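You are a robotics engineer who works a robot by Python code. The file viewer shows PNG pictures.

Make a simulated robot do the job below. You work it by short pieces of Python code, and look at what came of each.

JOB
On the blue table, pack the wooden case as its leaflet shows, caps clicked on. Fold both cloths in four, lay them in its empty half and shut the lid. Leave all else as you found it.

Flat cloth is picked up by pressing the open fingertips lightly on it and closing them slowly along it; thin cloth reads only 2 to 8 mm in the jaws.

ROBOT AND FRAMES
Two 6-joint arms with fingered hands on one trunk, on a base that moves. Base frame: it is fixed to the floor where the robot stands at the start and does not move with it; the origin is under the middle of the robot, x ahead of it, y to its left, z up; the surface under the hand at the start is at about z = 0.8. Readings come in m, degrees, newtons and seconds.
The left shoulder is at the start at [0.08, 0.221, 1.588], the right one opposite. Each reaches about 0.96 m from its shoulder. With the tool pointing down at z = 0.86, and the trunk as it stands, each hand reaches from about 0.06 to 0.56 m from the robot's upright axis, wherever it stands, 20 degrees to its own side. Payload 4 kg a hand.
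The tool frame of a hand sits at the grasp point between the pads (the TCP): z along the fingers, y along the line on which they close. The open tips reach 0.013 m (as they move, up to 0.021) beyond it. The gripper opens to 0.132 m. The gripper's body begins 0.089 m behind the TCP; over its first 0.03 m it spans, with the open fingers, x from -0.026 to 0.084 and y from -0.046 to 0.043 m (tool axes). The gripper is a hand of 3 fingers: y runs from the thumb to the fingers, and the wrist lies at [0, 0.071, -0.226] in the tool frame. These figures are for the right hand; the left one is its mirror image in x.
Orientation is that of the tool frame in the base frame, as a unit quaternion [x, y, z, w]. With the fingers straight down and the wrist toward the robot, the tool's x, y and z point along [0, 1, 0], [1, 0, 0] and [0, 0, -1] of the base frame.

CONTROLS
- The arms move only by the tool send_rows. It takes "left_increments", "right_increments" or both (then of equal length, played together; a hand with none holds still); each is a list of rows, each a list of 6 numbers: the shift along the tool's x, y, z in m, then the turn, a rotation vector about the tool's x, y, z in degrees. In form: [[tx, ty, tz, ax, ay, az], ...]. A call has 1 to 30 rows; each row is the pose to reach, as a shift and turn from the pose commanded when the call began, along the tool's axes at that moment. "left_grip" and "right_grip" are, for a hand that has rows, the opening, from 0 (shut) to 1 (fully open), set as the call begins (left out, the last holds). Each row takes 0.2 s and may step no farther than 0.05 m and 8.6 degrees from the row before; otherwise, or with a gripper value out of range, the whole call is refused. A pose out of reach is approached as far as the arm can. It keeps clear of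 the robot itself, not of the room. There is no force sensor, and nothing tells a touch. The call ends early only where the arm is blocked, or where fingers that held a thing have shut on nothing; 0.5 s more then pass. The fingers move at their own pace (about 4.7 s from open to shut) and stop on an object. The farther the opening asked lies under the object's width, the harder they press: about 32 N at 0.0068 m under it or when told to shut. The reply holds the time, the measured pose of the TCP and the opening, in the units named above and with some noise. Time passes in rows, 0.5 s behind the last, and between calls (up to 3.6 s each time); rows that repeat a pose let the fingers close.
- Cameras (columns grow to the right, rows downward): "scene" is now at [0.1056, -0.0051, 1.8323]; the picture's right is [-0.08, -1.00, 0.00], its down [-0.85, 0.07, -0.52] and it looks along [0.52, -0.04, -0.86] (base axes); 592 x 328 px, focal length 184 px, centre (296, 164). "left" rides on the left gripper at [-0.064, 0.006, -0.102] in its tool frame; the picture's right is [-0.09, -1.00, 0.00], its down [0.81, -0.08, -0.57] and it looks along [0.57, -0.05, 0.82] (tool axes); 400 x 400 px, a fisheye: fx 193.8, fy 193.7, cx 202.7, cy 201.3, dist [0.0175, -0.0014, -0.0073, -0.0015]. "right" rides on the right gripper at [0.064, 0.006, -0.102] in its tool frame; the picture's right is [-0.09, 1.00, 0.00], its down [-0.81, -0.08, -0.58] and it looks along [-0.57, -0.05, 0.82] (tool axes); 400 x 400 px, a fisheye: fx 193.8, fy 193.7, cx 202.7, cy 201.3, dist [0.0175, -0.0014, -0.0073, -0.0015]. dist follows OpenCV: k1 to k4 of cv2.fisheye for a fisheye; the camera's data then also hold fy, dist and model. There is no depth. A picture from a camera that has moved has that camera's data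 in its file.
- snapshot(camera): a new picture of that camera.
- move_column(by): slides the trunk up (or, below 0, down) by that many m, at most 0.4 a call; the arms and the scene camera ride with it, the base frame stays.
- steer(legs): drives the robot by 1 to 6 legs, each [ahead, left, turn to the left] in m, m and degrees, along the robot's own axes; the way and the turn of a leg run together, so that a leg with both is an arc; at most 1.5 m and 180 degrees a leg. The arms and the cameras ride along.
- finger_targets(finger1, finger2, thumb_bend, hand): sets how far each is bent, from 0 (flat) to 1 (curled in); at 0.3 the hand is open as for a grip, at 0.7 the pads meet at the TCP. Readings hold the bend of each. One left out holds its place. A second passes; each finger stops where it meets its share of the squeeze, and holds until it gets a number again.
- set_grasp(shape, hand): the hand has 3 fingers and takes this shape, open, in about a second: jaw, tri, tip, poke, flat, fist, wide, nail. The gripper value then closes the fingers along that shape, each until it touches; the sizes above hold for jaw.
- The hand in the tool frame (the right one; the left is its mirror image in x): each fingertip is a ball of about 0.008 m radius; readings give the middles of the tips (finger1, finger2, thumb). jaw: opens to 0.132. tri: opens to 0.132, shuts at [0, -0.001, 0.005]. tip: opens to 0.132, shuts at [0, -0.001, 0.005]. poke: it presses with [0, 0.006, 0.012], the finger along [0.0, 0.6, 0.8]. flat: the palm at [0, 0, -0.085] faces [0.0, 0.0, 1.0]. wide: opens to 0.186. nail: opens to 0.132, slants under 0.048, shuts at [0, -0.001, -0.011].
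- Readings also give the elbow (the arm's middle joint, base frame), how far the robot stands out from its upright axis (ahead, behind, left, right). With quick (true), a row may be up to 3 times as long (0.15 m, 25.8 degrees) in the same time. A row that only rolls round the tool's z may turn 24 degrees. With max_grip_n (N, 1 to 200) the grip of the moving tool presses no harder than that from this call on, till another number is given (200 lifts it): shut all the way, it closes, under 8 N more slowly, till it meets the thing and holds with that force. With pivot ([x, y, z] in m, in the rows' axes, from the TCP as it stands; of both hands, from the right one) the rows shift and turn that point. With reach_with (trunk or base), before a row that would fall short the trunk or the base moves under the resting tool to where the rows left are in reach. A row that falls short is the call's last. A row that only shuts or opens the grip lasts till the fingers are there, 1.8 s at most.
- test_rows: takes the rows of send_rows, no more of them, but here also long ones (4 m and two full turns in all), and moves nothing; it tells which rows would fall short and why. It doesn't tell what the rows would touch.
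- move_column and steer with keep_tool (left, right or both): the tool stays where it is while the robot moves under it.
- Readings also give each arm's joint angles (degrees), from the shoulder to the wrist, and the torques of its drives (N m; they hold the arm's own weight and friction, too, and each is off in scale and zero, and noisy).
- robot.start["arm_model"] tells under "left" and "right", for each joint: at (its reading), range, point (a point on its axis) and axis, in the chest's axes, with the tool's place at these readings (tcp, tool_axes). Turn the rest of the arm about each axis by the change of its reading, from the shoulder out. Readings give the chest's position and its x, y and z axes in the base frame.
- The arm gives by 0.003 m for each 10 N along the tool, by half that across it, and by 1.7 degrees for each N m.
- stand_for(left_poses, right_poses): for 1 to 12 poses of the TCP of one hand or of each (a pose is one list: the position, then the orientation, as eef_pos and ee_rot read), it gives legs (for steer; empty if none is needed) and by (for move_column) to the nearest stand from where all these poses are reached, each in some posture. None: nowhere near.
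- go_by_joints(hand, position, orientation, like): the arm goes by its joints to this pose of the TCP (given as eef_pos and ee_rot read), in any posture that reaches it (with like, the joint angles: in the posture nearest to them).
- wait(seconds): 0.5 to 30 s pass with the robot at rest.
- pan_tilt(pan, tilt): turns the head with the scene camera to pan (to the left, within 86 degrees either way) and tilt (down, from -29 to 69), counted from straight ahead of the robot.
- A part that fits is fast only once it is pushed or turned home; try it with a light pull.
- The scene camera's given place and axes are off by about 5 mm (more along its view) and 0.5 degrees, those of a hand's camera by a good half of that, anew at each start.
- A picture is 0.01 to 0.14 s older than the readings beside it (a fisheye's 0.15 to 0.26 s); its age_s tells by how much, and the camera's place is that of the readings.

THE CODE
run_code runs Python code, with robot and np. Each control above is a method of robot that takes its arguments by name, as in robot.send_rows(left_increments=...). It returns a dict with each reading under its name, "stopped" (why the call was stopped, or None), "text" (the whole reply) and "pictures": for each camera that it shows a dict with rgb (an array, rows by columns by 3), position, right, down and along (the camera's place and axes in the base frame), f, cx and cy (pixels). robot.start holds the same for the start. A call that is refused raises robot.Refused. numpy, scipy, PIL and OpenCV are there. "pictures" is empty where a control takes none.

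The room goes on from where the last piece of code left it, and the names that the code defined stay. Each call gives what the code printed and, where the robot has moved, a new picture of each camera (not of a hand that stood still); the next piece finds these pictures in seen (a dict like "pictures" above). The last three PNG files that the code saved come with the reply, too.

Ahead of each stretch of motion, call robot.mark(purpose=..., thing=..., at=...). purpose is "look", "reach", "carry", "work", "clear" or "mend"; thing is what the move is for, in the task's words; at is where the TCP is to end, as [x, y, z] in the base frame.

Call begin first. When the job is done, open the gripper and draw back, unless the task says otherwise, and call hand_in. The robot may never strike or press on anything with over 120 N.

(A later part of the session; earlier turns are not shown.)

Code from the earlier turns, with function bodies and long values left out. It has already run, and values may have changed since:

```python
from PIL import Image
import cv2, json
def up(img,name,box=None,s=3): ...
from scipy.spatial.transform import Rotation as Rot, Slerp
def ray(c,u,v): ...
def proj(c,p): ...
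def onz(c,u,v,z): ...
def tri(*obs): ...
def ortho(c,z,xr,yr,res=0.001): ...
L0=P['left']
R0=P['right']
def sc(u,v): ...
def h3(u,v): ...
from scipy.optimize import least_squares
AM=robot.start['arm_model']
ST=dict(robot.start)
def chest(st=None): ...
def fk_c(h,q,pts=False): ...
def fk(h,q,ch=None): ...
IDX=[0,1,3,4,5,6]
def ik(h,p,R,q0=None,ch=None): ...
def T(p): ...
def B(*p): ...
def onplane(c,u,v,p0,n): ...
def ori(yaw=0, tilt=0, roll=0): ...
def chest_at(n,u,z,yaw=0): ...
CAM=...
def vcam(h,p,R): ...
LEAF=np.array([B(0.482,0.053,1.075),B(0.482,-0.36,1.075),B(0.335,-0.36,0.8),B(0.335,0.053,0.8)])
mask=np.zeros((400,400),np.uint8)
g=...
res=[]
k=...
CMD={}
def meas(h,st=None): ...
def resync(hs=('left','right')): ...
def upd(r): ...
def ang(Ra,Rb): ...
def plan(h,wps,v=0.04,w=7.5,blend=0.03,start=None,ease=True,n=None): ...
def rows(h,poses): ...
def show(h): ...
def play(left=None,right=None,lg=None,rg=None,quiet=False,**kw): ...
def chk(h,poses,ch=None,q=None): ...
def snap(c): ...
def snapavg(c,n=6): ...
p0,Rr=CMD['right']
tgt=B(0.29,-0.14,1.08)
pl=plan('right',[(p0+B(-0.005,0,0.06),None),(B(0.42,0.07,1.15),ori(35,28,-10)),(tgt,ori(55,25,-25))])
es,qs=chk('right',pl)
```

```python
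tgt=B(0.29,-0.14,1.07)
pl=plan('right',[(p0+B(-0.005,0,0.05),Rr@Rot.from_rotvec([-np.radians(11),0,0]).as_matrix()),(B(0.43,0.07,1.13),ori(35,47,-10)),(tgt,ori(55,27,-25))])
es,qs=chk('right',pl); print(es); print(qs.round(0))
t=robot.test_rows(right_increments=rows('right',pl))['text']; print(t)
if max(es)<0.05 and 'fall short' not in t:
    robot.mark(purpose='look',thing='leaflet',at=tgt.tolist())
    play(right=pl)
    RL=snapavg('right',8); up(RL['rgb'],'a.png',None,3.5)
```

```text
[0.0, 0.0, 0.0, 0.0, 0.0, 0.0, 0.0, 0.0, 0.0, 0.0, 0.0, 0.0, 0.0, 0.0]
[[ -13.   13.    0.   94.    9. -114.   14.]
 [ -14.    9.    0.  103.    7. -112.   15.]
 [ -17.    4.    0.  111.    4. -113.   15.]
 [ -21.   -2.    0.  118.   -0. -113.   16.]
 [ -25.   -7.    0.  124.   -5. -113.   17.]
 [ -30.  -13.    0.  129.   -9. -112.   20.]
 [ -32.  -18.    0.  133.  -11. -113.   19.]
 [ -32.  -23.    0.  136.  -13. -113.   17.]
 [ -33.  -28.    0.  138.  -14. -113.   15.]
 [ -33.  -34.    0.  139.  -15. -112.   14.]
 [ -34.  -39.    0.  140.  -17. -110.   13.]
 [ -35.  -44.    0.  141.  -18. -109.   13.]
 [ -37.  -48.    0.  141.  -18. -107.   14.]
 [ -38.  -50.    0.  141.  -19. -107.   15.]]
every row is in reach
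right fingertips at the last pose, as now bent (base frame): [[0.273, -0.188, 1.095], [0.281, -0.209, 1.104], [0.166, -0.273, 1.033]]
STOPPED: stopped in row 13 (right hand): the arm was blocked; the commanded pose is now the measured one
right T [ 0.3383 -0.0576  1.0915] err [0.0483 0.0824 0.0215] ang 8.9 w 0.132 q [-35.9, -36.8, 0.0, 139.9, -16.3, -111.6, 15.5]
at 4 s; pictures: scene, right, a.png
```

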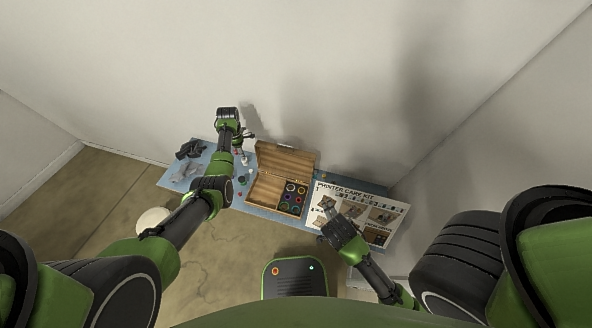

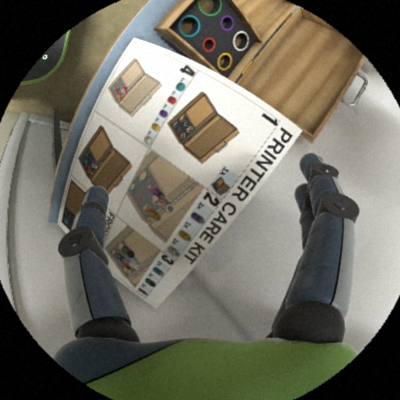

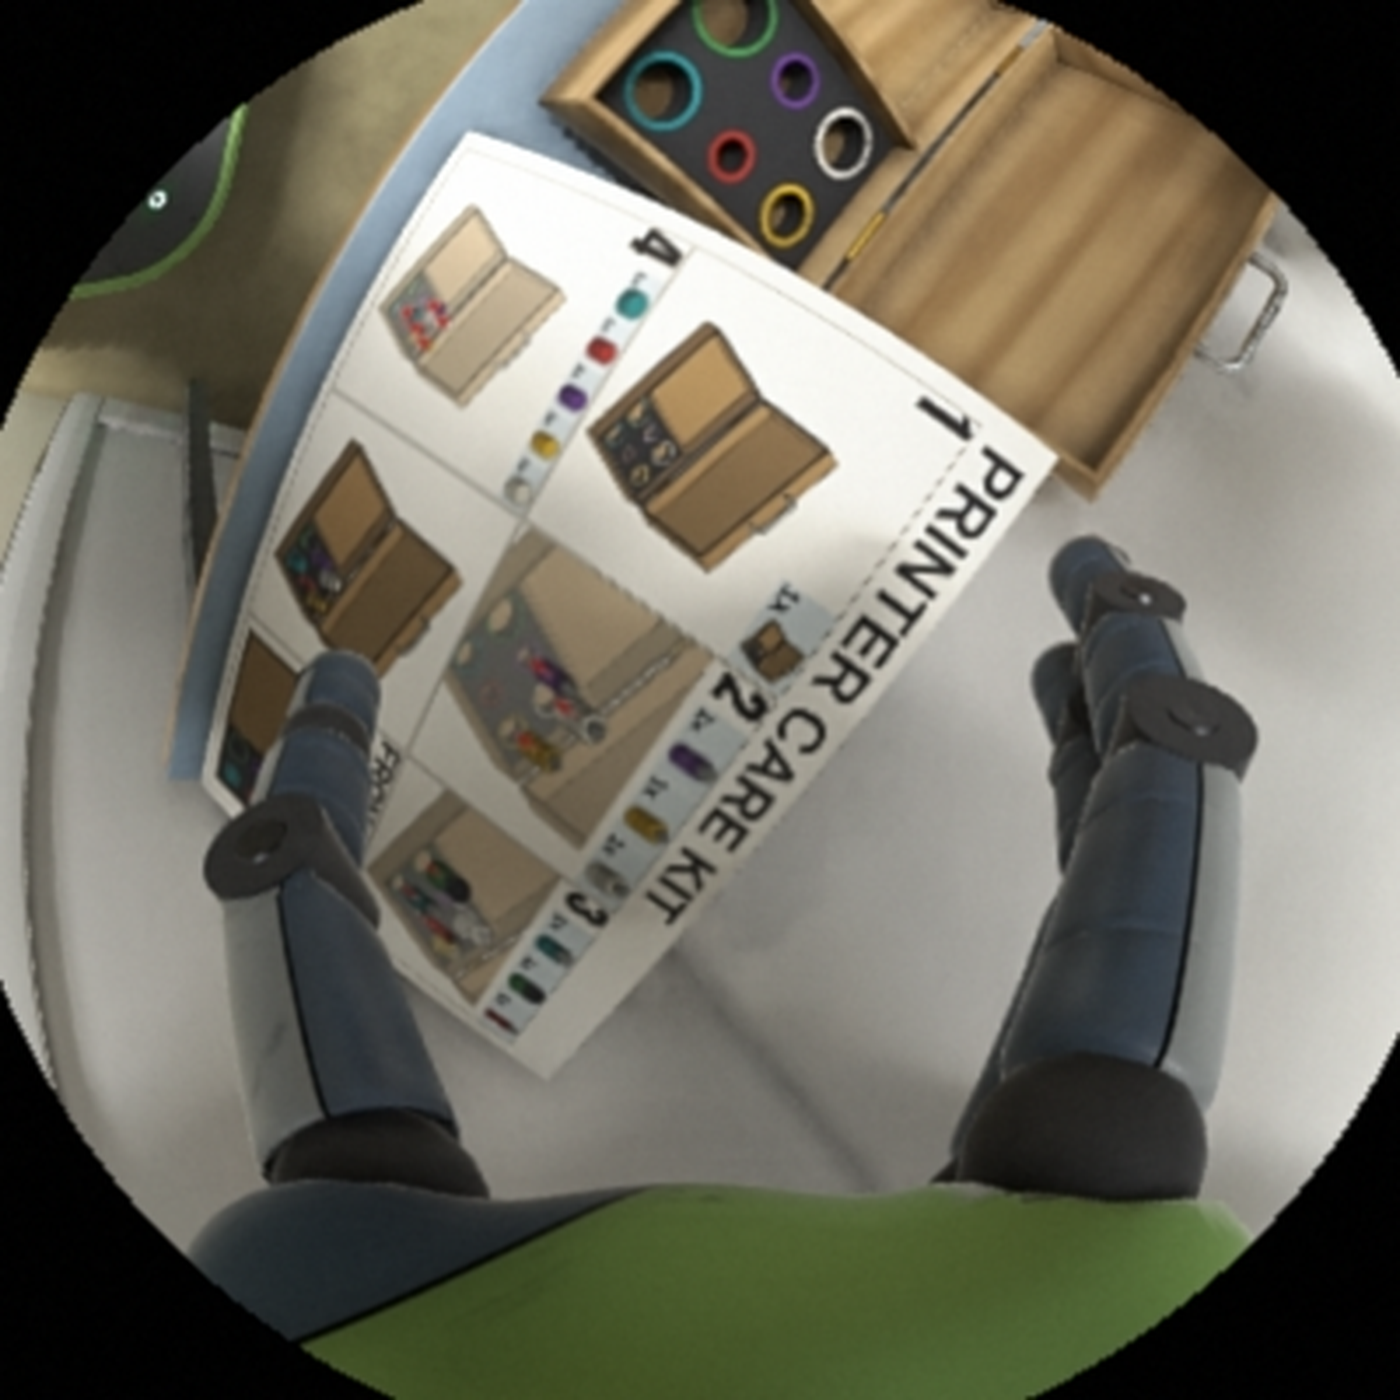

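```python
print('elbow now',T(ST['right_elbow']),ST['robot x, y, heading'],ST['chest position'])
for q in qs[-4:]: print(T(fk('right',q)[2][3]))
S1=snapavg('scene',8)
def h35(u,v): return (u/3.5-0.5,v/3.5-0.5)
up(S1['rgb'],'b.png',(290,150,430,290),8)
TL=tri((RL,*h35(1057,458)),(S1,*sc(878,455)));TR=tri((RL,*h35(546,1078)),(S1,*sc(1356,577)));BL=tri((RL,*h35(470,131)),(S1,*sc(826,682)))
for x in(TL,TR,BL): print(T(x[0]),x[1])
def rect(c,O,A,Bv,W,H,m=0.03):
    a,b=np.meshgrid(np.linspace(-m,1+m,W),np.linspace(-m,1+m,H))
    uv=proj(c,O+a[...,None]*A+b[...,None]*Bv).astype(np.float32)
    return cv2.remap(c['rgb'],uv[...,0],uv[...,1],cv2.INTER_LANCZOS4)
Image.fromarray(rect(RL,TL[0],TR[0]-TL[0],BL[0]-TL[0],1600,1200)).save('a.png')
print('floor/wall line',[T(onz(S1,u,v,0)) for u,v in [(347,285),(380,291),(410,298)]])
```

```text
elbow now [ 0.0482 -0.3403  1.264 ] [0.001, -0.0026, 0.1] [0.0032, 0.0029, 1.5871]
[ 0.033  -0.3447  1.2721]
[ 0.0207 -0.3712  1.2929]
[ 0.0156 -0.3915  1.3098]
[ 0.0152 -0.4014  1.318 ]
[0.4872 0.0513 1.0617] [0.0046, 0.0046]
[ 0.4898 -0.3677  1.0617] [0.0005, 0.0005]
[0.3429 0.0527 0.775 ] [0.0036, 0.0036]
floor/wall line [array([ 0.1548, -0.3953,  0.    ]), array([ 0.1906, -0.6615,  0.    ]), array([ 0.2117, -0.8971,  0.    ])]
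at 4 s; pictures: b.png, a.png
```

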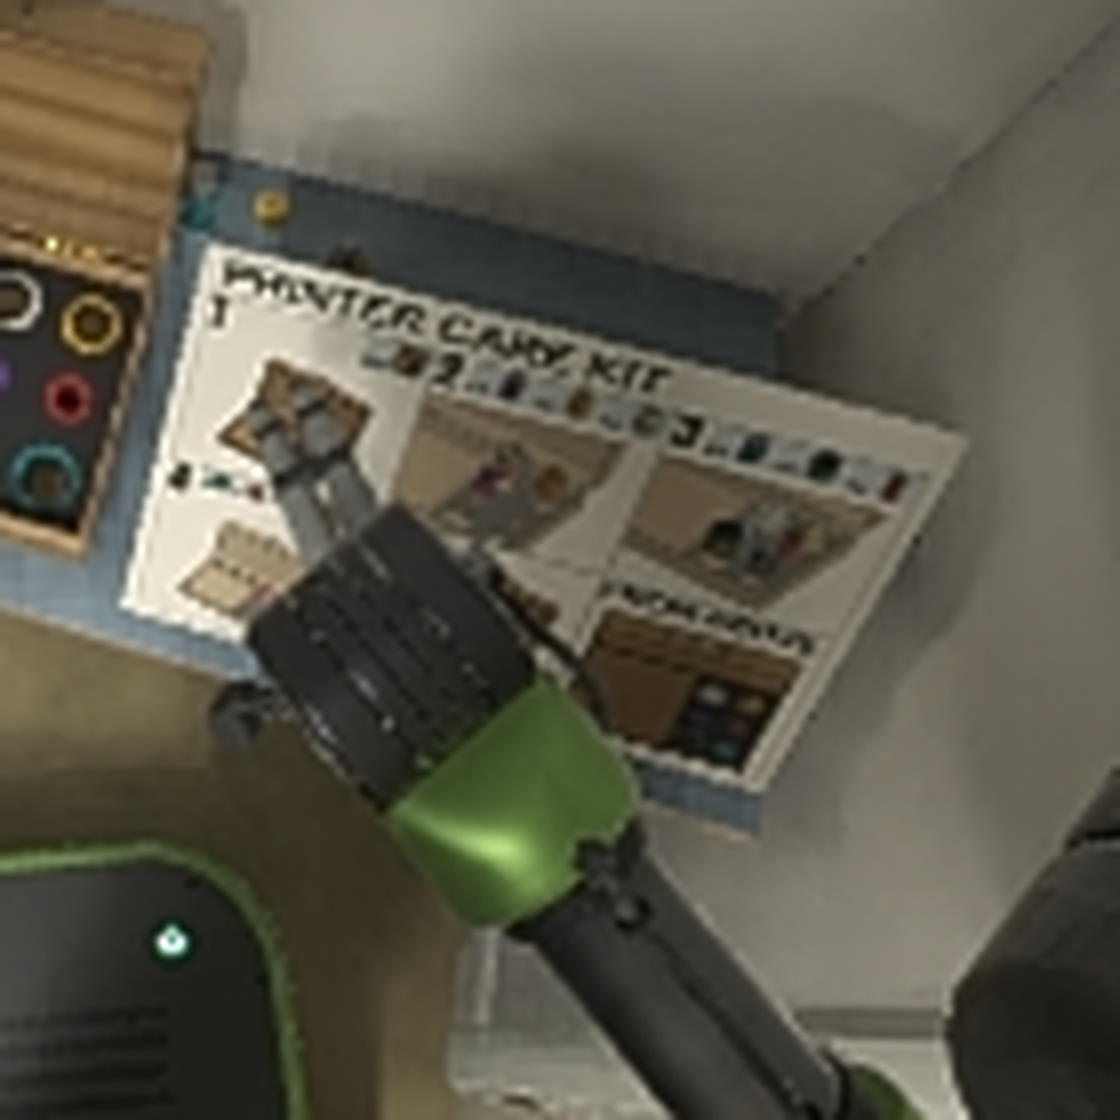

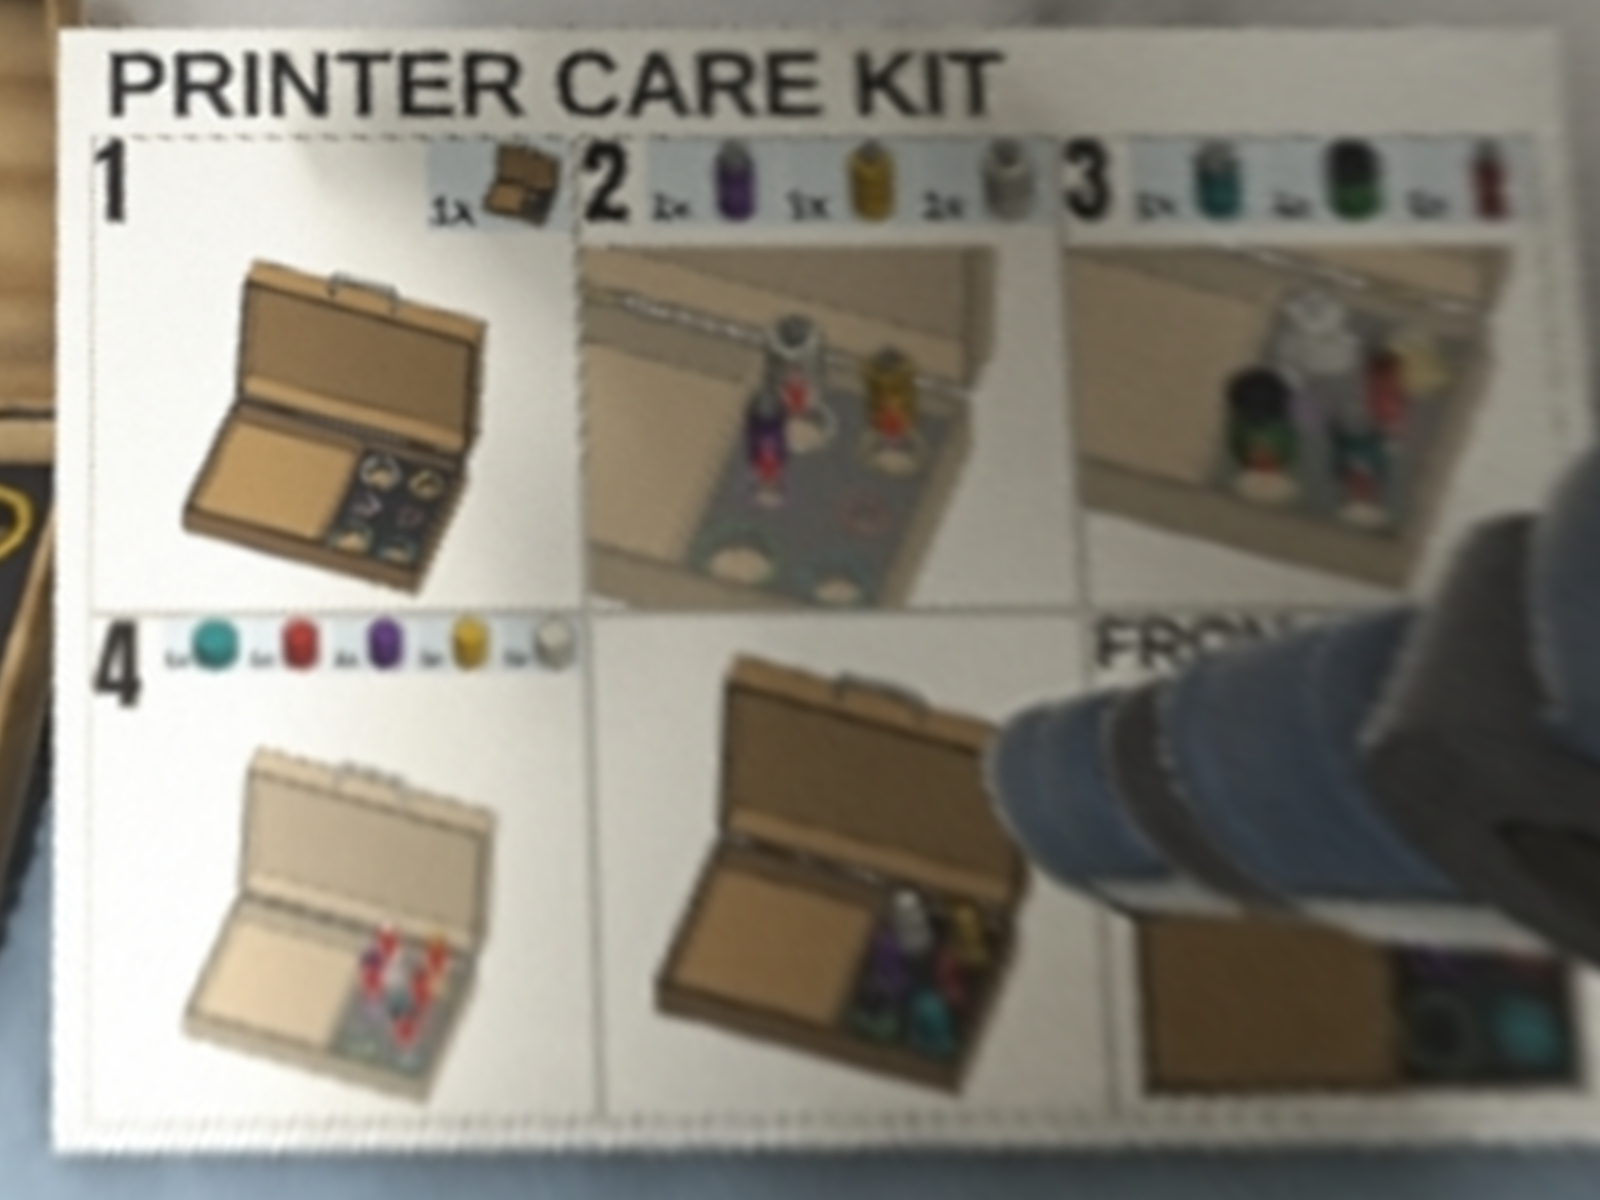

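```python
R0a=R0
La=snapavg('left',8)
def crop(c,box,s,name,grid=10):
    im=Image.fromarray(c['rgb']).crop(box); im=im.resize((im.width*s,im.height*s),Image.BICUBIC); a=np.array(im)
    for x in range((box[0]//grid+1)*grid,box[2],grid):
        X=int((x-box[0]+.5)*s); cv2.line(a,(X,0),(X,8),(255,255,0),1); cv2.putText(a,str(x),(X-12,20),0,0.38,(255,255,0),1)
    for y in range((box[1]//grid+1)*grid,box[3],grid):
        Y=int((y-box[1]+.5)*s); cv2.line(a,(0,Y),(8,Y),(255,255,0),1); cv2.putText(a,str(y),(10,Y+4),0,0.38,(255,255,0),1)
    Image.fromarray(a).save(name)
    def f(u,v): return (box[0]+(u+.5)/s-.5,box[1]+(v+.5)/s-.5)
    return f
for n,a,b in [('white',(843,143),(332,323)),('yellow',(786,216),(315,446)),('purple',(795,80),(223,314)),('red',(731,157),(208,440)),('teal',(663,91),(108,437)),('NR',(541,100),(32,518)),('lidTRin',(1096,500),(643,752)),('div',(912,148),(412,266))]:
    p,e=tri((RL,*h35(*a)),(R0,*h3(*b))); print(n,T(p),e)
fa=crop(La,(180,110,390,320),6,'a.png')
fb=crop(S1,(150,125,330,225),8,'b.png')
```

```text
white [0.5209 0.1857 0.8221] [0.0009, 0.0009]
yellow [0.5213 0.1191 0.8224] [0.0008, 0.0008]
purple [0.4609 0.1855 0.8231] [0.0007, 0.0007]
red [0.4613 0.1189 0.8234] [0.0008, 0.0008]
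teal [0.4013 0.1191 0.8234] [0.0007, 0.0007]
NR [0.351  0.0744 0.8256] [0.0014, 0.0014]
lidTRin [0.6087 0.0747 1.048 ] [0.0037, 0.0037]
div [0.5558 0.2198 0.8381] [0.0008, 0.0008]
at 4 s; pictures: a.png, b.png
```

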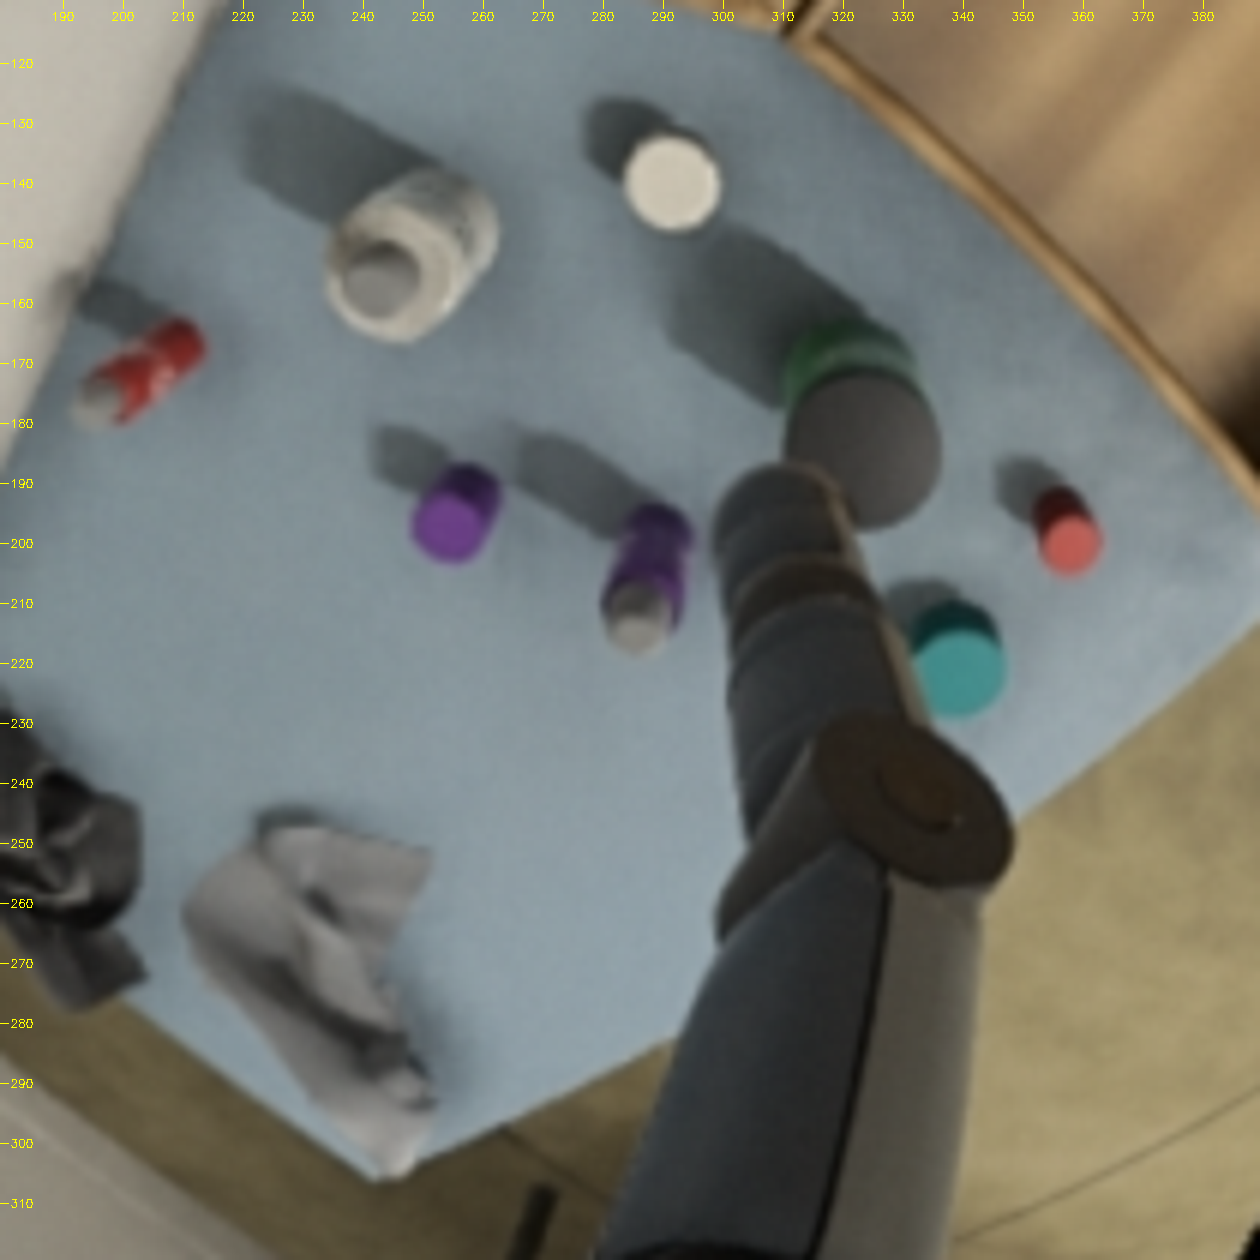

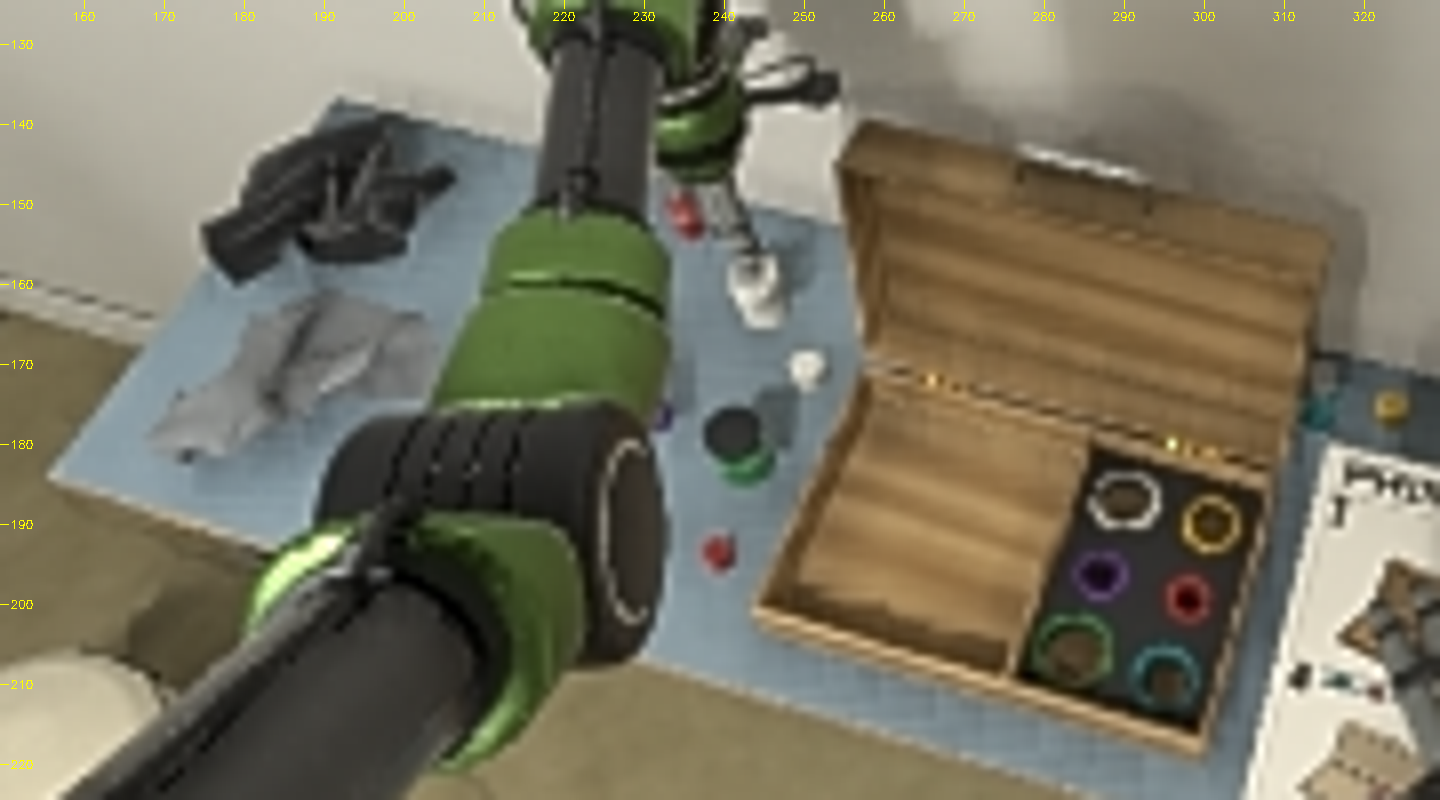

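```python
HOLE={'white':(0.521,0.1856),'yellow':(0.521,0.119),'purple':(0.461,0.1856),'red':(0.461,0.119),'teal':(0.401,0.119),'green':(0.401,0.1856)}
def adj(c,x):
    o=dict(c); A=np.array([c['right'],c['down'],c['along']]).T
    A2=A@Rot.from_rotvec(x[3:6]).as_matrix(); o['position']=np.array(c['position'])+A@x[:3]
    o['right'],o['down'],o['along']=A2.T; return o
obsS={'white':(1124,499),'yellow':(1211,524),'purple':(1100,575),'red':(1188,599),'green':(1074,649),'teal':(1166,676)}
pairs={'wcap':((806,368),(672,183)),'rcap':((716,551),(1070,546)),'gtop':((733,433),(862,449)),'NLtab':((47,477),(380,1183)),'wtop':((753,267),(381,283))}
def raydist(a,b):
    (o1,d1),(o2,d2)=a,b; n=np.cross(d1,d2); return (o2-o1)@n/np.linalg.norm(n)
def f(x):
    c=adj(S1,x); r=[(proj(c,B(*HOLE[k],0.823))-np.array(fb(*v)))/0.3 for k,v in obsS.items()]
    r+=[[raydist(ray(c,*fb(*a)),ray(La,*fa(*b)))/0.002] for a,b in pairs.values()]
    return np.r_[np.concatenate(r),x[:2]/0.005,x[2]/0.008,x[3:]/0.009]
r=least_squares(f,np.zeros(6)); XS=r.x; print(XS,r.fun.round(1))
S1c=adj(S1,XS)
for k,(a,b) in pairs.items():
    p,e=tri((S1c,*fb(*a)),(La,*fa(*b))); print(k,T(p),e)
for k,a,b in [('FLtab',fb(337,97),h3(472,718)),('caseNL',fb(752,610),h3(1193,600)),('hingeL',fb(863,368),h3(937,348)),('lidTLout',fb(868,120),h3(582,190)),('redbase',fb(690,230),fa(178,346))]:
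    p,e=tri((S1c,*a),(La,*b)); print(k,T(p),e)
for k,a,b,c in [('caseNR',fb(1203,750),h3(32,518),None),('lidTRin',fb(1318,272),h3(643,752),None),('lidTRout',fb(1332,232),h3(752,722),None)]:
    p,e=tri((S1c,*a),(R0,*b)); print(k,T(p),e)
for z in (0.78,0.79):
    print(z,{k:T(onz(La,*fa(*a),z))[:2].round(3).tolist() for k,a in dict(pb=(659,535),pc=(466,498),rb=(178,346),wb=(442,228),g=(850,380),tc=(955,643),rc=(1062,515)).items()})
    print('teal',T(onz(S1c,*fb(1320,415),z)),'ycap',T(onz(S1c,*fb(1390,408),z+0.03)),'yb',T(onz(R0,*h3(433,700),z)))
```

```text
[ 0.0004  0.0013  0.0043 -0.0016  0.0075 -0.0008] [ 0.1  0.3 -0.1 -0.3 -0.2 -0.8  0.1 -0.4 -0.2  0.7 -0.6  0.5 -1.  -0.3 -0.6 -0.1  1.   0.1  0.3  0.5 -0.2  0.8 -0.1]
wcap [0.5632 0.461  0.81  ] [0.001, 0.001]
rcap [0.4001 0.46   0.8164] [0.0003, 0.0003]
gtop [0.4807 0.4763 0.8446] [0.0006, 0.0006]
NLtab [0.3154 0.9784 0.8008] [0.0001, 0.0001]
wtop [0.6121 0.5184 0.8594] [0.001, 0.001]
FLtab [0.7101 0.9877 0.7885] [0.0, 0.0]
caseNL [0.3596 0.4022 0.8448] [0.0033, 0.0033]
hingeL [0.5617 0.405  0.842 ] [0.0021, 0.0021]
lidTLout [0.6533 0.4059 1.0338] [0.001, 0.001]
redbase [0.6691 0.6199 0.7877] [0.0003, 0.0003]
caseNR [0.3565 0.079  0.8378] [0.0003, 0.0003]
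lidTRin [0.6059 0.0805 1.0508] [0.0023, 0.0023]
lidTRout [0.6477 0.0802 1.0422] [0.0008, 0.0008]
0.78 {'pb': [0.49, 0.565], 'pc': [0.551, 0.602], 'rb': [0.671, 0.624], 'wb': [0.613, 0.525], 'g': [0.478, 0.479], 'tc': [0.382, 0.521], 'rc': [0.391, 0.462]}
teal [0.654  0.0638 0.78  ] ycap [0.6597 0.012  0.81  ] yb [ 0.616  -0.0625  0.78  ]
0.79 {'pb': [0.492, 0.561], 'pc': [0.552, 0.596], 'rb': [0.668, 0.618], 'wb': [0.612, 0.521], 'g': [0.481, 0.476], 'tc': [0.388, 0.518], 'rc': [0.396, 0.46]}
teal [0.6487 0.0635 0.79  ] ycap [0.6542 0.0122 0.82  ] yb [ 0.6135 -0.0565  0.79  ]
at 4 s; pictures: none, as the robot has not moved
```

```python
ZT=0.79
# items in table axes: n,u,radius,z0,z1
OBJ={'purple':[0.492,0.561,0.012,ZT,ZT+0.068],'red':[0.668,0.618,0.009,ZT,ZT+0.068],'white':[0.612,0.52,0.018,ZT,ZT+0.069],'green':[0.481,0.476,0.021,ZT,ZT+0.056],
 'teal':[0.649,0.0635,0.015,ZT,ZT+0.068],'yellow':[0.6135,-0.0565,0.015,ZT,ZT+0.068],
 'purplecap':[0.552,0.596,0.012,ZT,ZT+0.03],'tealcap':[0.388,0.518,0.014,ZT,ZT+0.024],'redcap':[0.398,0.46,0.009,ZT,ZT+0.027],'whitecap':[0.563,0.461,0.013,ZT,ZT+0.021],'yellowcap':[0.654,0.012,0.012,ZT,ZT+0.03]}
def box(lo,hi,o=(0,0,0),a=0):
    lo=np.array(lo,float);hi=np.array(hi,float);R=Rot.from_rotvec([0,np.radians(a),0]).as_matrix()
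    return (np.array(o)+R@((lo+hi)/2),R,(hi-lo)/2)
BOX={'table':box((0.314,-0.37,0.75),(0.71,0.99,ZT)),'wall':box((0.715,-1,0),(1.5,3,3)),'rwall':box((-1,-1,0),(1,-0.39,3)),
 'foam':box((0.357,0.08,ZT),(0.562,0.226,0.823)),'cfront':box((0.357,0.08,ZT),(0.365,0.405,0.84)),'cback':box((0.554,0.08,ZT),(0.562,0.405,0.84)),
 'cright':box((0.357,0.08,ZT),(0.562,0.087,0.84)),'cleft':box((0.357,0.398,ZT),(0.562,0.405,0.84)),'div':box((0.357,0.219,ZT),(0.562,0.226,0.839)),
 'lid':box((0,0.08,0),(0.043,0.405,0.213),(0.562,0,0.84),12),'handle':box((0.012,0.19,0.21),(0.032,0.30,0.245),(0.562,0,0.84),12),
 'leaf':box((-0.003,-0.37,0),(0.006,0.055,0.315),(0.338,0,ZT),28.5)}
def spheres(h,p,R,w,q=None,ch=None):
    s=1 if h=='right' else -1; S=[]
    yt=w/2+0.008; zt=0.013-(yt-0.041)**2/(2*0.07)
    for x,sy in((0.012,1),(-0.012,1),(0,-1)):
        for t in np.linspace(0,1,7): S.append((x,sy*(yt*(1-t)+0.036*t+0.012*t*(1-t)),zt*(1-t)-0.085*t,0.008+0.006*min(1,2*t)))
    for x in(-0.01,0.01):
        for y in(-0.028,0,0.028):
            for z in(-0.103,-0.125): S.append((x,y,z,0.02))
    S+=[(s*0.042,0.005,-0.112,0.018),(s*0.066,0.005,-0.108,0.021),(0,0.008,-0.145,0.04),(0,0.0257,-0.172,0.042),(0,0.048,-0.2,0.042)]
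    S=np.array(S); C=p+S[:,:3]@R.T; r=list(S[:,3]); C=list(C)
    if q is not None:
        pp,RR,o=fk(h,q,ch); o=o+(p-pp)
        ax=np.cross(o[5]-o[4],o[6]-o[5]); ax/=np.linalg.norm(ax)+1e-9
        for k in(-0.025,0.025): C.append(o[5]+k*ax); r.append(0.047)
        for t in np.linspace(0.1,1,7): C.append(o[5]+(o[4]-o[5])*t); r.append(0.042 if t<0.6 else 0.052)
        C+=[(o[4]+o[3])/2,o[3],(o[3]+o[2])/2]; r+=[0.06,0.075,0.06]
    else: C.append(p+R@np.array([0,0.0707,-0.2256])); r.append(0.06)
    return T(np.array(C)),np.array(r)
def clear(h,p,R,w,q=None,ch=None,skip=(),objs=None):
    C,r=spheres(h,p,R,w,q,ch); best=(9,None,None)
    for k,(c,Rb,e) in BOX.items():
        if k in skip: continue
        d=np.abs((C-c)@Rb)-e; d=np.linalg.norm(np.maximum(d,0),axis=1)+np.minimum(d.max(1),0)-r; i=d.argmin()
        if d[i]<best[0]: best=(round(float(d[i]),4),k,int(i))
    for k,(n,u,rr,z0,z1) in (OBJ if objs is None else objs).items():
        if k in skip: continue
        d=np.stack([np.hypot(C[:,0]-n,C[:,1]-u)-rr,np.abs(C[:,2]-(z0+z1)/2)-(z1-z0)/2],1); d=np.linalg.norm(np.maximum(d,0),axis=1)+np.minimum(d.max(1),0)-r; i=d.argmin()
        if d[i]<best[0]: best=(round(float(d[i]),4),k,int(i))
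    return best
# free-hand clearance at the tight picks
for name,h,z,w in(('teal','right',0.848,0.045),('yellow','right',0.848,0.045),('yellowcap','right',0.818,0.04),('red','left',0.848,0.035),('white','left',0.848,0.055),('whitecap','left',0.812,0.04)):
    print(name)
    for roll in (0,10,20,30,40):
        sg=1 if h=='right' else -1
        for rs in ((1,-1) if roll else (1,)):
            print('  %3d'%(roll*rs),' '.join('%4d:%3d%s'%(yaw,1000*c[0],c[1][:2]) for yaw in range(-135,136,15) for c in [clear(h,B(*OBJ[name][:2],z),ori(yaw,0,roll*rs),w,skip=(name,'table'))] if c[0]>0.004))
```

```text
teal
    0 
   10 
  -10 
   20 
  -20 
   30 
  -30 
   40 
  -40 
yellow
    0 -135: 10le -120: 25le -105: 18wa  -90: 14wa  -75: 15wa  -60:  6wa   60:  6wa   75: 14li   90: 10li  105: 13li  120: 24li  135: 10le
   10 -105:  4le  -90: 21le  -75: 34wa  -60: 38wa  -45: 19wa  135:  4li
  -10 -135: 24wa -120: 10wa   45:  4li   90: 16li  105:  4le
   20  -60: 28le  -45: 46wa  -30: 18wa
  -20 -135: 14wa
   30  -45: 32le  -30: 36wa
  -30 -135:  5wa
   40  -45: 19le  -30: 52wa  -15: 10wa
  -40 
yellowcap
    0 
   10 -135:  4te
  -10 
   20  -45:  5wa
  -20 
   30  -45:  6te
  -30 
   40  -30: 11te
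  -40 
red
    0 -120:  4wa -105:  5wa
   10 -135: 12wa -120: 20wa -105: 27wa  -90: 25wa  -75:  6wa
  -10 
   20 -135: 17wa -120: 22wa -105: 28wa  -90: 23wa  -75: 17wa  -60: 13wa
  -20  120:  6wa  135: 11wa
   30 -135: 17wa -120: 21wa -105: 27wa  -90: 23wa  -75: 16wa  -60: 12wa  -45:  9wa
  -30   45:  9wa   60: 12wa   75: 16wa   90: 22wa  105: 24wa  120: 21wa  135: 17wa
   40 -135: 15wa -120: 20wa -105: 25wa  -90: 22wa  -75: 16wa  -60: 12wa
  -40   45:  9wa   60: 12wa   75: 16wa   90: 22wa  105: 25wa  120: 20wa  135: 15wa
white
    0 -135: 22li -120:  6li   60:  7wa   75: 17wa   90: 16wa  105: 19wa  120: 27wa  135: 38wa
   10 -135: 30wh -120: 27wh -105: 19li  120: 12wa  135: 26wa
  -10   45: 20wa   60: 30wh   75: 35wh   90: 35wa  105: 38wa  120: 42pu  135: 43pu
   20 -135: 28wh -120: 26wh -105: 28wh  -90: 24li  135: 15wa
  -20   30: 20wa   45: 29wh   60: 31wh   75: 36wh   90: 43wh  105: 43pu  120: 42pu  135: 38li
   30 -135: 27wh -120: 26wh -105: 29wh  -90: 34wh  -75: 23li  135:  6wa
  -30   30: 30wh   45: 30wh   60: 32wh   75: 38wh   90: 45pu  105: 42pu  120: 39li  135: 25li
   40 -135: 26wh -120: 10pu -105:  9pu  -90: 24pu  -75: 21gr  -60: 17li
  -40   15: 12wa   30: 30wh   45: 31wh   60: 34wh   75: 40wh   90: 42pu  105: 41pu  120: 36li  135: 15li
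whitecap
    0 -135:  9wh -120:  7li   60:  6li   75:  8wh   90:  6li  105:  6li  120:  8li  135:  9li
   10 -135:  9wh -120: 11cb -105:  7li  -90:  6li   90:  4wh  105:  9li  120: 14li  135: 19gr
  -10  -15:  5li   45:  5li   60:  9wh   75: 11cl   90:  8li  105:  5li  120:  4li
   20 -135:  9gr -120: 13cl -105: 10cl  -90:  7cl  120: 10wh  135: 11wh
  -20   45:  9wh   60: 11wh   75: 12cl   90:  8cl  105:  5li
   30 -120:  8gr -105:  6gr  -90:  7cl
  -30   30:  5wh   45:  9wh   60: 13wh   75: 13cl   90:  7cl
   40 
  -40   60:  9gr   75: 14cl   90:  4gr
at 4 s; pictures: none, as the robot has not moved
```

```python
for name,z,w,sk in(('teal',0.848,0.04,('yellow',)),('yellowcap',0.815,0.036,('yellow','teal'))):
  for tilt in (0,10,20,30,-10,-20):
    res=[]
    for roll in range(-60,61,10):
        for yaw in range(-180,180,10):
            c=clear('right',B(*OBJ[name][:2],z),ori(yaw,tilt,roll),w,skip=(name,'table')+sk); res.append((c[0],yaw,roll,c[1],c[2]))
    res.sort(reverse=True); print(name,tilt,res[:6])
```

```text
teal 0 [(0.0053, -150, -10, 'lid', 35), (0.0047, -170, -30, 'lid', 7), (0.0045, -160, -10, 'lid', 35), (0.0043, -180, -50, 'lid', 8), (0.0042, -170, -20, 'lid', 8), (0.0041, -180, -60, 'lid', 7)]
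teal 10 [(0.0048, -20, 60, 'lid', 15), (0.0045, -20, 50, 'lid', 15), (0.0043, -180, -60, 'lid', 7), (0.0042, -20, 40, 'lid', 15), (0.0036, 170, -60, 'lid', 8), (0.0031, -180, -50, 'wall', 22)]
teal 20 [(0.0097, -10, 60, 'lid', 15), (0.0092, -10, 50, 'lid', 15), (0.0075, -10, 40, 'lid', 34), (0.0067, -20, 60, 'lid', 15), (0.0063, -20, 50, 'lid', 15), (0.0055, 170, -60, 'lid', 0)]
teal 30 [(0.0152, 0, 50, 'lid', 15), (0.0144, 0, 40, 'lid', 34), (0.012, -10, 60, 'lid', 15), (0.0114, -10, 50, 'lid', 15), (0.0094, -20, 60, 'lid', 15), (0.008, 50, 10, 'wall', 38)]
teal -10 [(0.0134, -150, -10, 'lid', 23), (0.0117, -150, -20, 'wall', 34), (0.0095, -160, -20, 'lid', 7), (0.008, -160, -30, 'lid', 7), (0.0078, -160, -10, 'leaf', 38), (0.0076, -140, -10, 'wall', 34)]
teal -20 [(0.0141, -150, -20, 'lid', 7), (0.0129, -140, -10, 'lid', 21), (0.0114, -150, -30, 'wall', 34), (0.0098, -160, -30, 'lid', 7), (0.0084, -160, -40, 'lid', 7), (0.0076, -170, -40, 'lid', 7)]
yellowcap 0 [(0.029, -70, 30, 'wall', 0), (0.0263, -60, 60, 'wall', 0), (0.0261, -60, 30, 'wall', 0), (0.0258, -60, 50, 'wall', 0), (0.0257, -60, 40, 'wall', 0), (0.0248, 160, -60, 'wall', 15)]
yellowcap 10 [(0.0259, -60, 30, 'wall', 0), (0.0249, 130, -20, 'leaf', 38), (0.0249, -50, 60, 'wall', 0), (0.0242, -50, 50, 'wall', 0), (0.0242, -50, 20, 'wall', 0), (0.0238, -40, 60, 'wall', 0)]
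yellowcap 20 [(0.0336, 110, -20, 'leaf', 38), (0.0331, 120, -20, 'wall', 21), (0.0292, 100, -20, 'leaf', 38), (0.0285, 150, -60, 'wall', 15), (0.0275, 110, -10, 'wall', 21), (0.0264, 150, -50, 'wall', 17)]
yellowcap 30 [(0.0398, 110, -20, 'wall', 21), (0.0392, 90, -10, 'wall', 7), (0.037, 100, -20, 'leaf', 38), (0.0347, 80, -10, 'wall', 7), (0.0327, 140, -50, 'wall', 15), (0.0323, 120, -30, 'leaf', 38)]
yellowcap -10 [(0.032, -80, 30, 'leaf', 38), (0.0288, -70, 40, 'wall', 0), (0.0278, -70, 30, 'wall', 34), (0.026, -60, 60, 'wall', 0), (0.026, -60, 40, 'wall', 0), (0.0258, -60, 50, 'wall', 0)]
yellowcap -20 [(0.0292, -70, 60, 'wall', 0), (0.0292, -70, 40, 'wall', 0), (0.029, -70, 50, 'wall', 0), (0.0286, -80, 30, 'wall', 34), (0.0275, -80, 40, 'leaf', 38), (0.0267, -60, 40, 'wall', 0)]
at 4 s; pictures: none, as the robot has not moved
```

```python
SEED={'left':[[0,10,0,90,30,-90,60],[0,10,0,90,-30,-90,-60]],'right':[[0,10,0,90,30,-90,60],[0,10,0,90,-30,-90,-60]]}
def best_ik(h,p,R,ch):
    o=[ik(h,p,R,s,ch) for s in SEED[h]]; return min(o,key=lambda x:x[1])
def margin(h,q):
    rg=np.array(AM[h]['range'])[IDX]; return float(np.min(np.minimum(q[IDX]-rg[:,0],rg[:,1]-q[IDX])))
tests=[('Lpur-90','left',(0.492,0.561,0.845),(-90,0,0)),('Lpur+90','left',(0.492,0.561,0.845),(90,0,0)),('Lpur+90hi','left',(0.47,0.40,0.94),(90,0,0)),('Lpur-90hi','left',(0.47,0.40,0.94),(-90,0,0)),
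('Lwh90','left',(0.612,0.52,0.845),(90,0,0)),('Lred','left',(0.668,0.618,0.845),(-90,0,10)),('Lred2','left',(0.668,0.618,0.845),(90,0,-30)),('Ltc90','left',(0.388,0.518,0.815),(90,0,0)),('Ltc-90','left',(0.388,0.518,0.815),(-90,0,0)),
('LHw90','left',(0.521,0.186,0.85),(90,0,0)),('LHw-90','left',(0.521,0.186,0.85),(-90,0,0)),('LHt90','left',(0.401,0.119,0.92),(90,0,0)),('LHt-90','left',(0.401,0.119,0.92),(-90,0,0)),
('Ry90','right',(0.6135,-0.0565,0.845),(90,0,0)),('Ry-90','right',(0.6135,-0.0565,0.845),(-90,0,0)),('Ry-90hi','right',(0.58,-0.02,1.1),(-90,0,0)),('Ry-60r20hi','right',(0.58,-0.02,1.1),(-50,0,20)),('Rteal','right',(0.649,0.0635,0.848),(-10,20,40)),('Ryc','right',(0.654,0.012,0.815),(-70,0,30)),('RHy-90','right',(0.521,0.119,0.85),(-90,0,0)),('RHy90','right',(0.521,0.119,0.85),(90,0,0))]
stands=[(0.05,0.25,1.587),(0.05,0.25,1.52),(0.05,0.25,1.46),(0.10,0.25,1.587),(0.10,0.25,1.52),(0.05,0.18,1.52)]
print(stands)
for nm,h,p,o in tests:
    s='%11s'%nm
    for st in stands:
        ch=chest_at(*st); q,e=best_ik(h,B(*p),ori(*o),ch)
        c=clear(h,B(*p),ori(*o),0.04,q,ch,skip=('table',),objs={})
        s+=' | '+('  X%4.1f        '%e if e>0.1 else 'm%3d c%4d %4s'%(margin(h,q),1000*c[0],c[1][:4]))
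    print(s)
```

```text
[(0.05, 0.25, 1.587), (0.05, 0.25, 1.52), (0.05, 0.25, 1.46), (0.1, 0.25, 1.587), (0.1, 0.25, 1.52), (0.05, 0.18, 1.52)]
    Lpur-90 | m 40 c  87  lid | m 31 c  84  lid | m 23 c  82  lid | m 40 c  87  lid | m 31 c  84  lid | m 38 c  81  lid
    Lpur+90 | m 25 c 113 clef | m 15 c 113 clef | m  7 c 113 clef | m 22 c 113 clef | m 12 c 113 clef | m 11 c 113 clef
  Lpur+90hi | m 25 c  47  lid | m 17 c  47  lid | m  9 c  47  lid | m 26 c  47  lid | m 17 c  47  lid | m  9 c  47  lid
  Lpur-90hi | m 11 c  83 clef | m  3 c  83 clef |   X 1.9         | m  9 c  83 clef | m  0 c  83 clef | m  9 c  83 clef
      Lwh90 | m 15 c  16 wall | m 26 c  16 wall | m 17 c  16 wall | m 33 c  16 wall | m 22 c  16 wall | m 24 c  16 wall
       Lred |   X 0.7         | m 47 c  25 wall | m 40 c  25 wall | m 41 c  25 wall | m 46 c  25 wall | m 41 c  25 wall
      Lred2 |   X 0.8         | m 39 c  22 wall | m 31 c  22 wall | m 37 c  22 wall | m 35 c  22 wall | m 33 c  22 wall
      Ltc90 | m 28 c  64 clef | m 18 c  64 clef | m 10 c  64 clef | m 26 c  64 clef | m 17 c  64 clef | m 12 c  64 clef
     Ltc-90 | m 39 c  64 clef | m 30 c  64 clef | m 23 c  64 clef | m 40 c  64 clef | m 31 c  64 clef | m 40 c  64 clef
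      LHw90 | m 48 c -20  lid | m 49 c -20  lid | m 40 c -20  lid | m 59 c -20  lid | m 49 c -20  lid | m 42 c -20  lid
     LHw-90 |   X 1.4         | m 14 c  -3  div | m  2 c  -3  div | m 24 c  -3  div | m  8 c  -3  div | m 12 c  -3  div
      LHt90 | m 47 c  21 leaf | m 40 c  21 leaf | m 35 c  21 leaf | m 40 c  21 leaf | m 34 c  21 leaf | m 42 c  21 leaf
     LHt-90 | m  3 c  16 leaf |   X 3.7         |   X 8.2         |   X 0.2         |   X 5.5         |   X 4.2        
       Ry90 | m 28 c   1  lid | m 35 c -12 leaf | m 26 c -37 leaf | m 43 c   0  lid | m 32 c -20 leaf | m 30 c -11 leaf
      Ry-90 |   X 0.6         | m 25 c  -4 leaf | m 15 c -31 leaf | m 32 c  14 wall | m 20 c -15 leaf | m 28 c -10 leaf
    Ry-90hi |   X 0.3         |   X 3.8         |   X 6.9         |   X 1.6         |   X 5.1         |   X 1.5        
 Ry-60r20hi |   X 6.6         |   X 9.8         |   X12.5         |   X 7.6         |   X10.8         |   X 7.3        
      Rteal |   X 3.1         | m 22 c -13 leaf | m  9 c -44 leaf |   X 0.3         | m 15 c -34 leaf | m 24 c -19 leaf
        Ryc |   X 1.7         | m 37 c -37 leaf | m 28 c -32 leaf | m 29 c -32 leaf | m 33 c -35 leaf | m 42 c -39 leaf
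     RHy-90 | m 40 c -23 leaf | m 31 c -27 leaf | m 23 c -31 leaf | m 39 c -23 leaf | m 30 c -28 leaf | m 37 c -27 leaf
      RHy90 | m 27 c  -4 crig | m 16 c  -4 crig | m  8 c  -4 crig | m 23 c  -4 crig | m 13 c  -4 crig | m 13 c  -4 crig
at 4 s; pictures: none, as the robot has not moved
```

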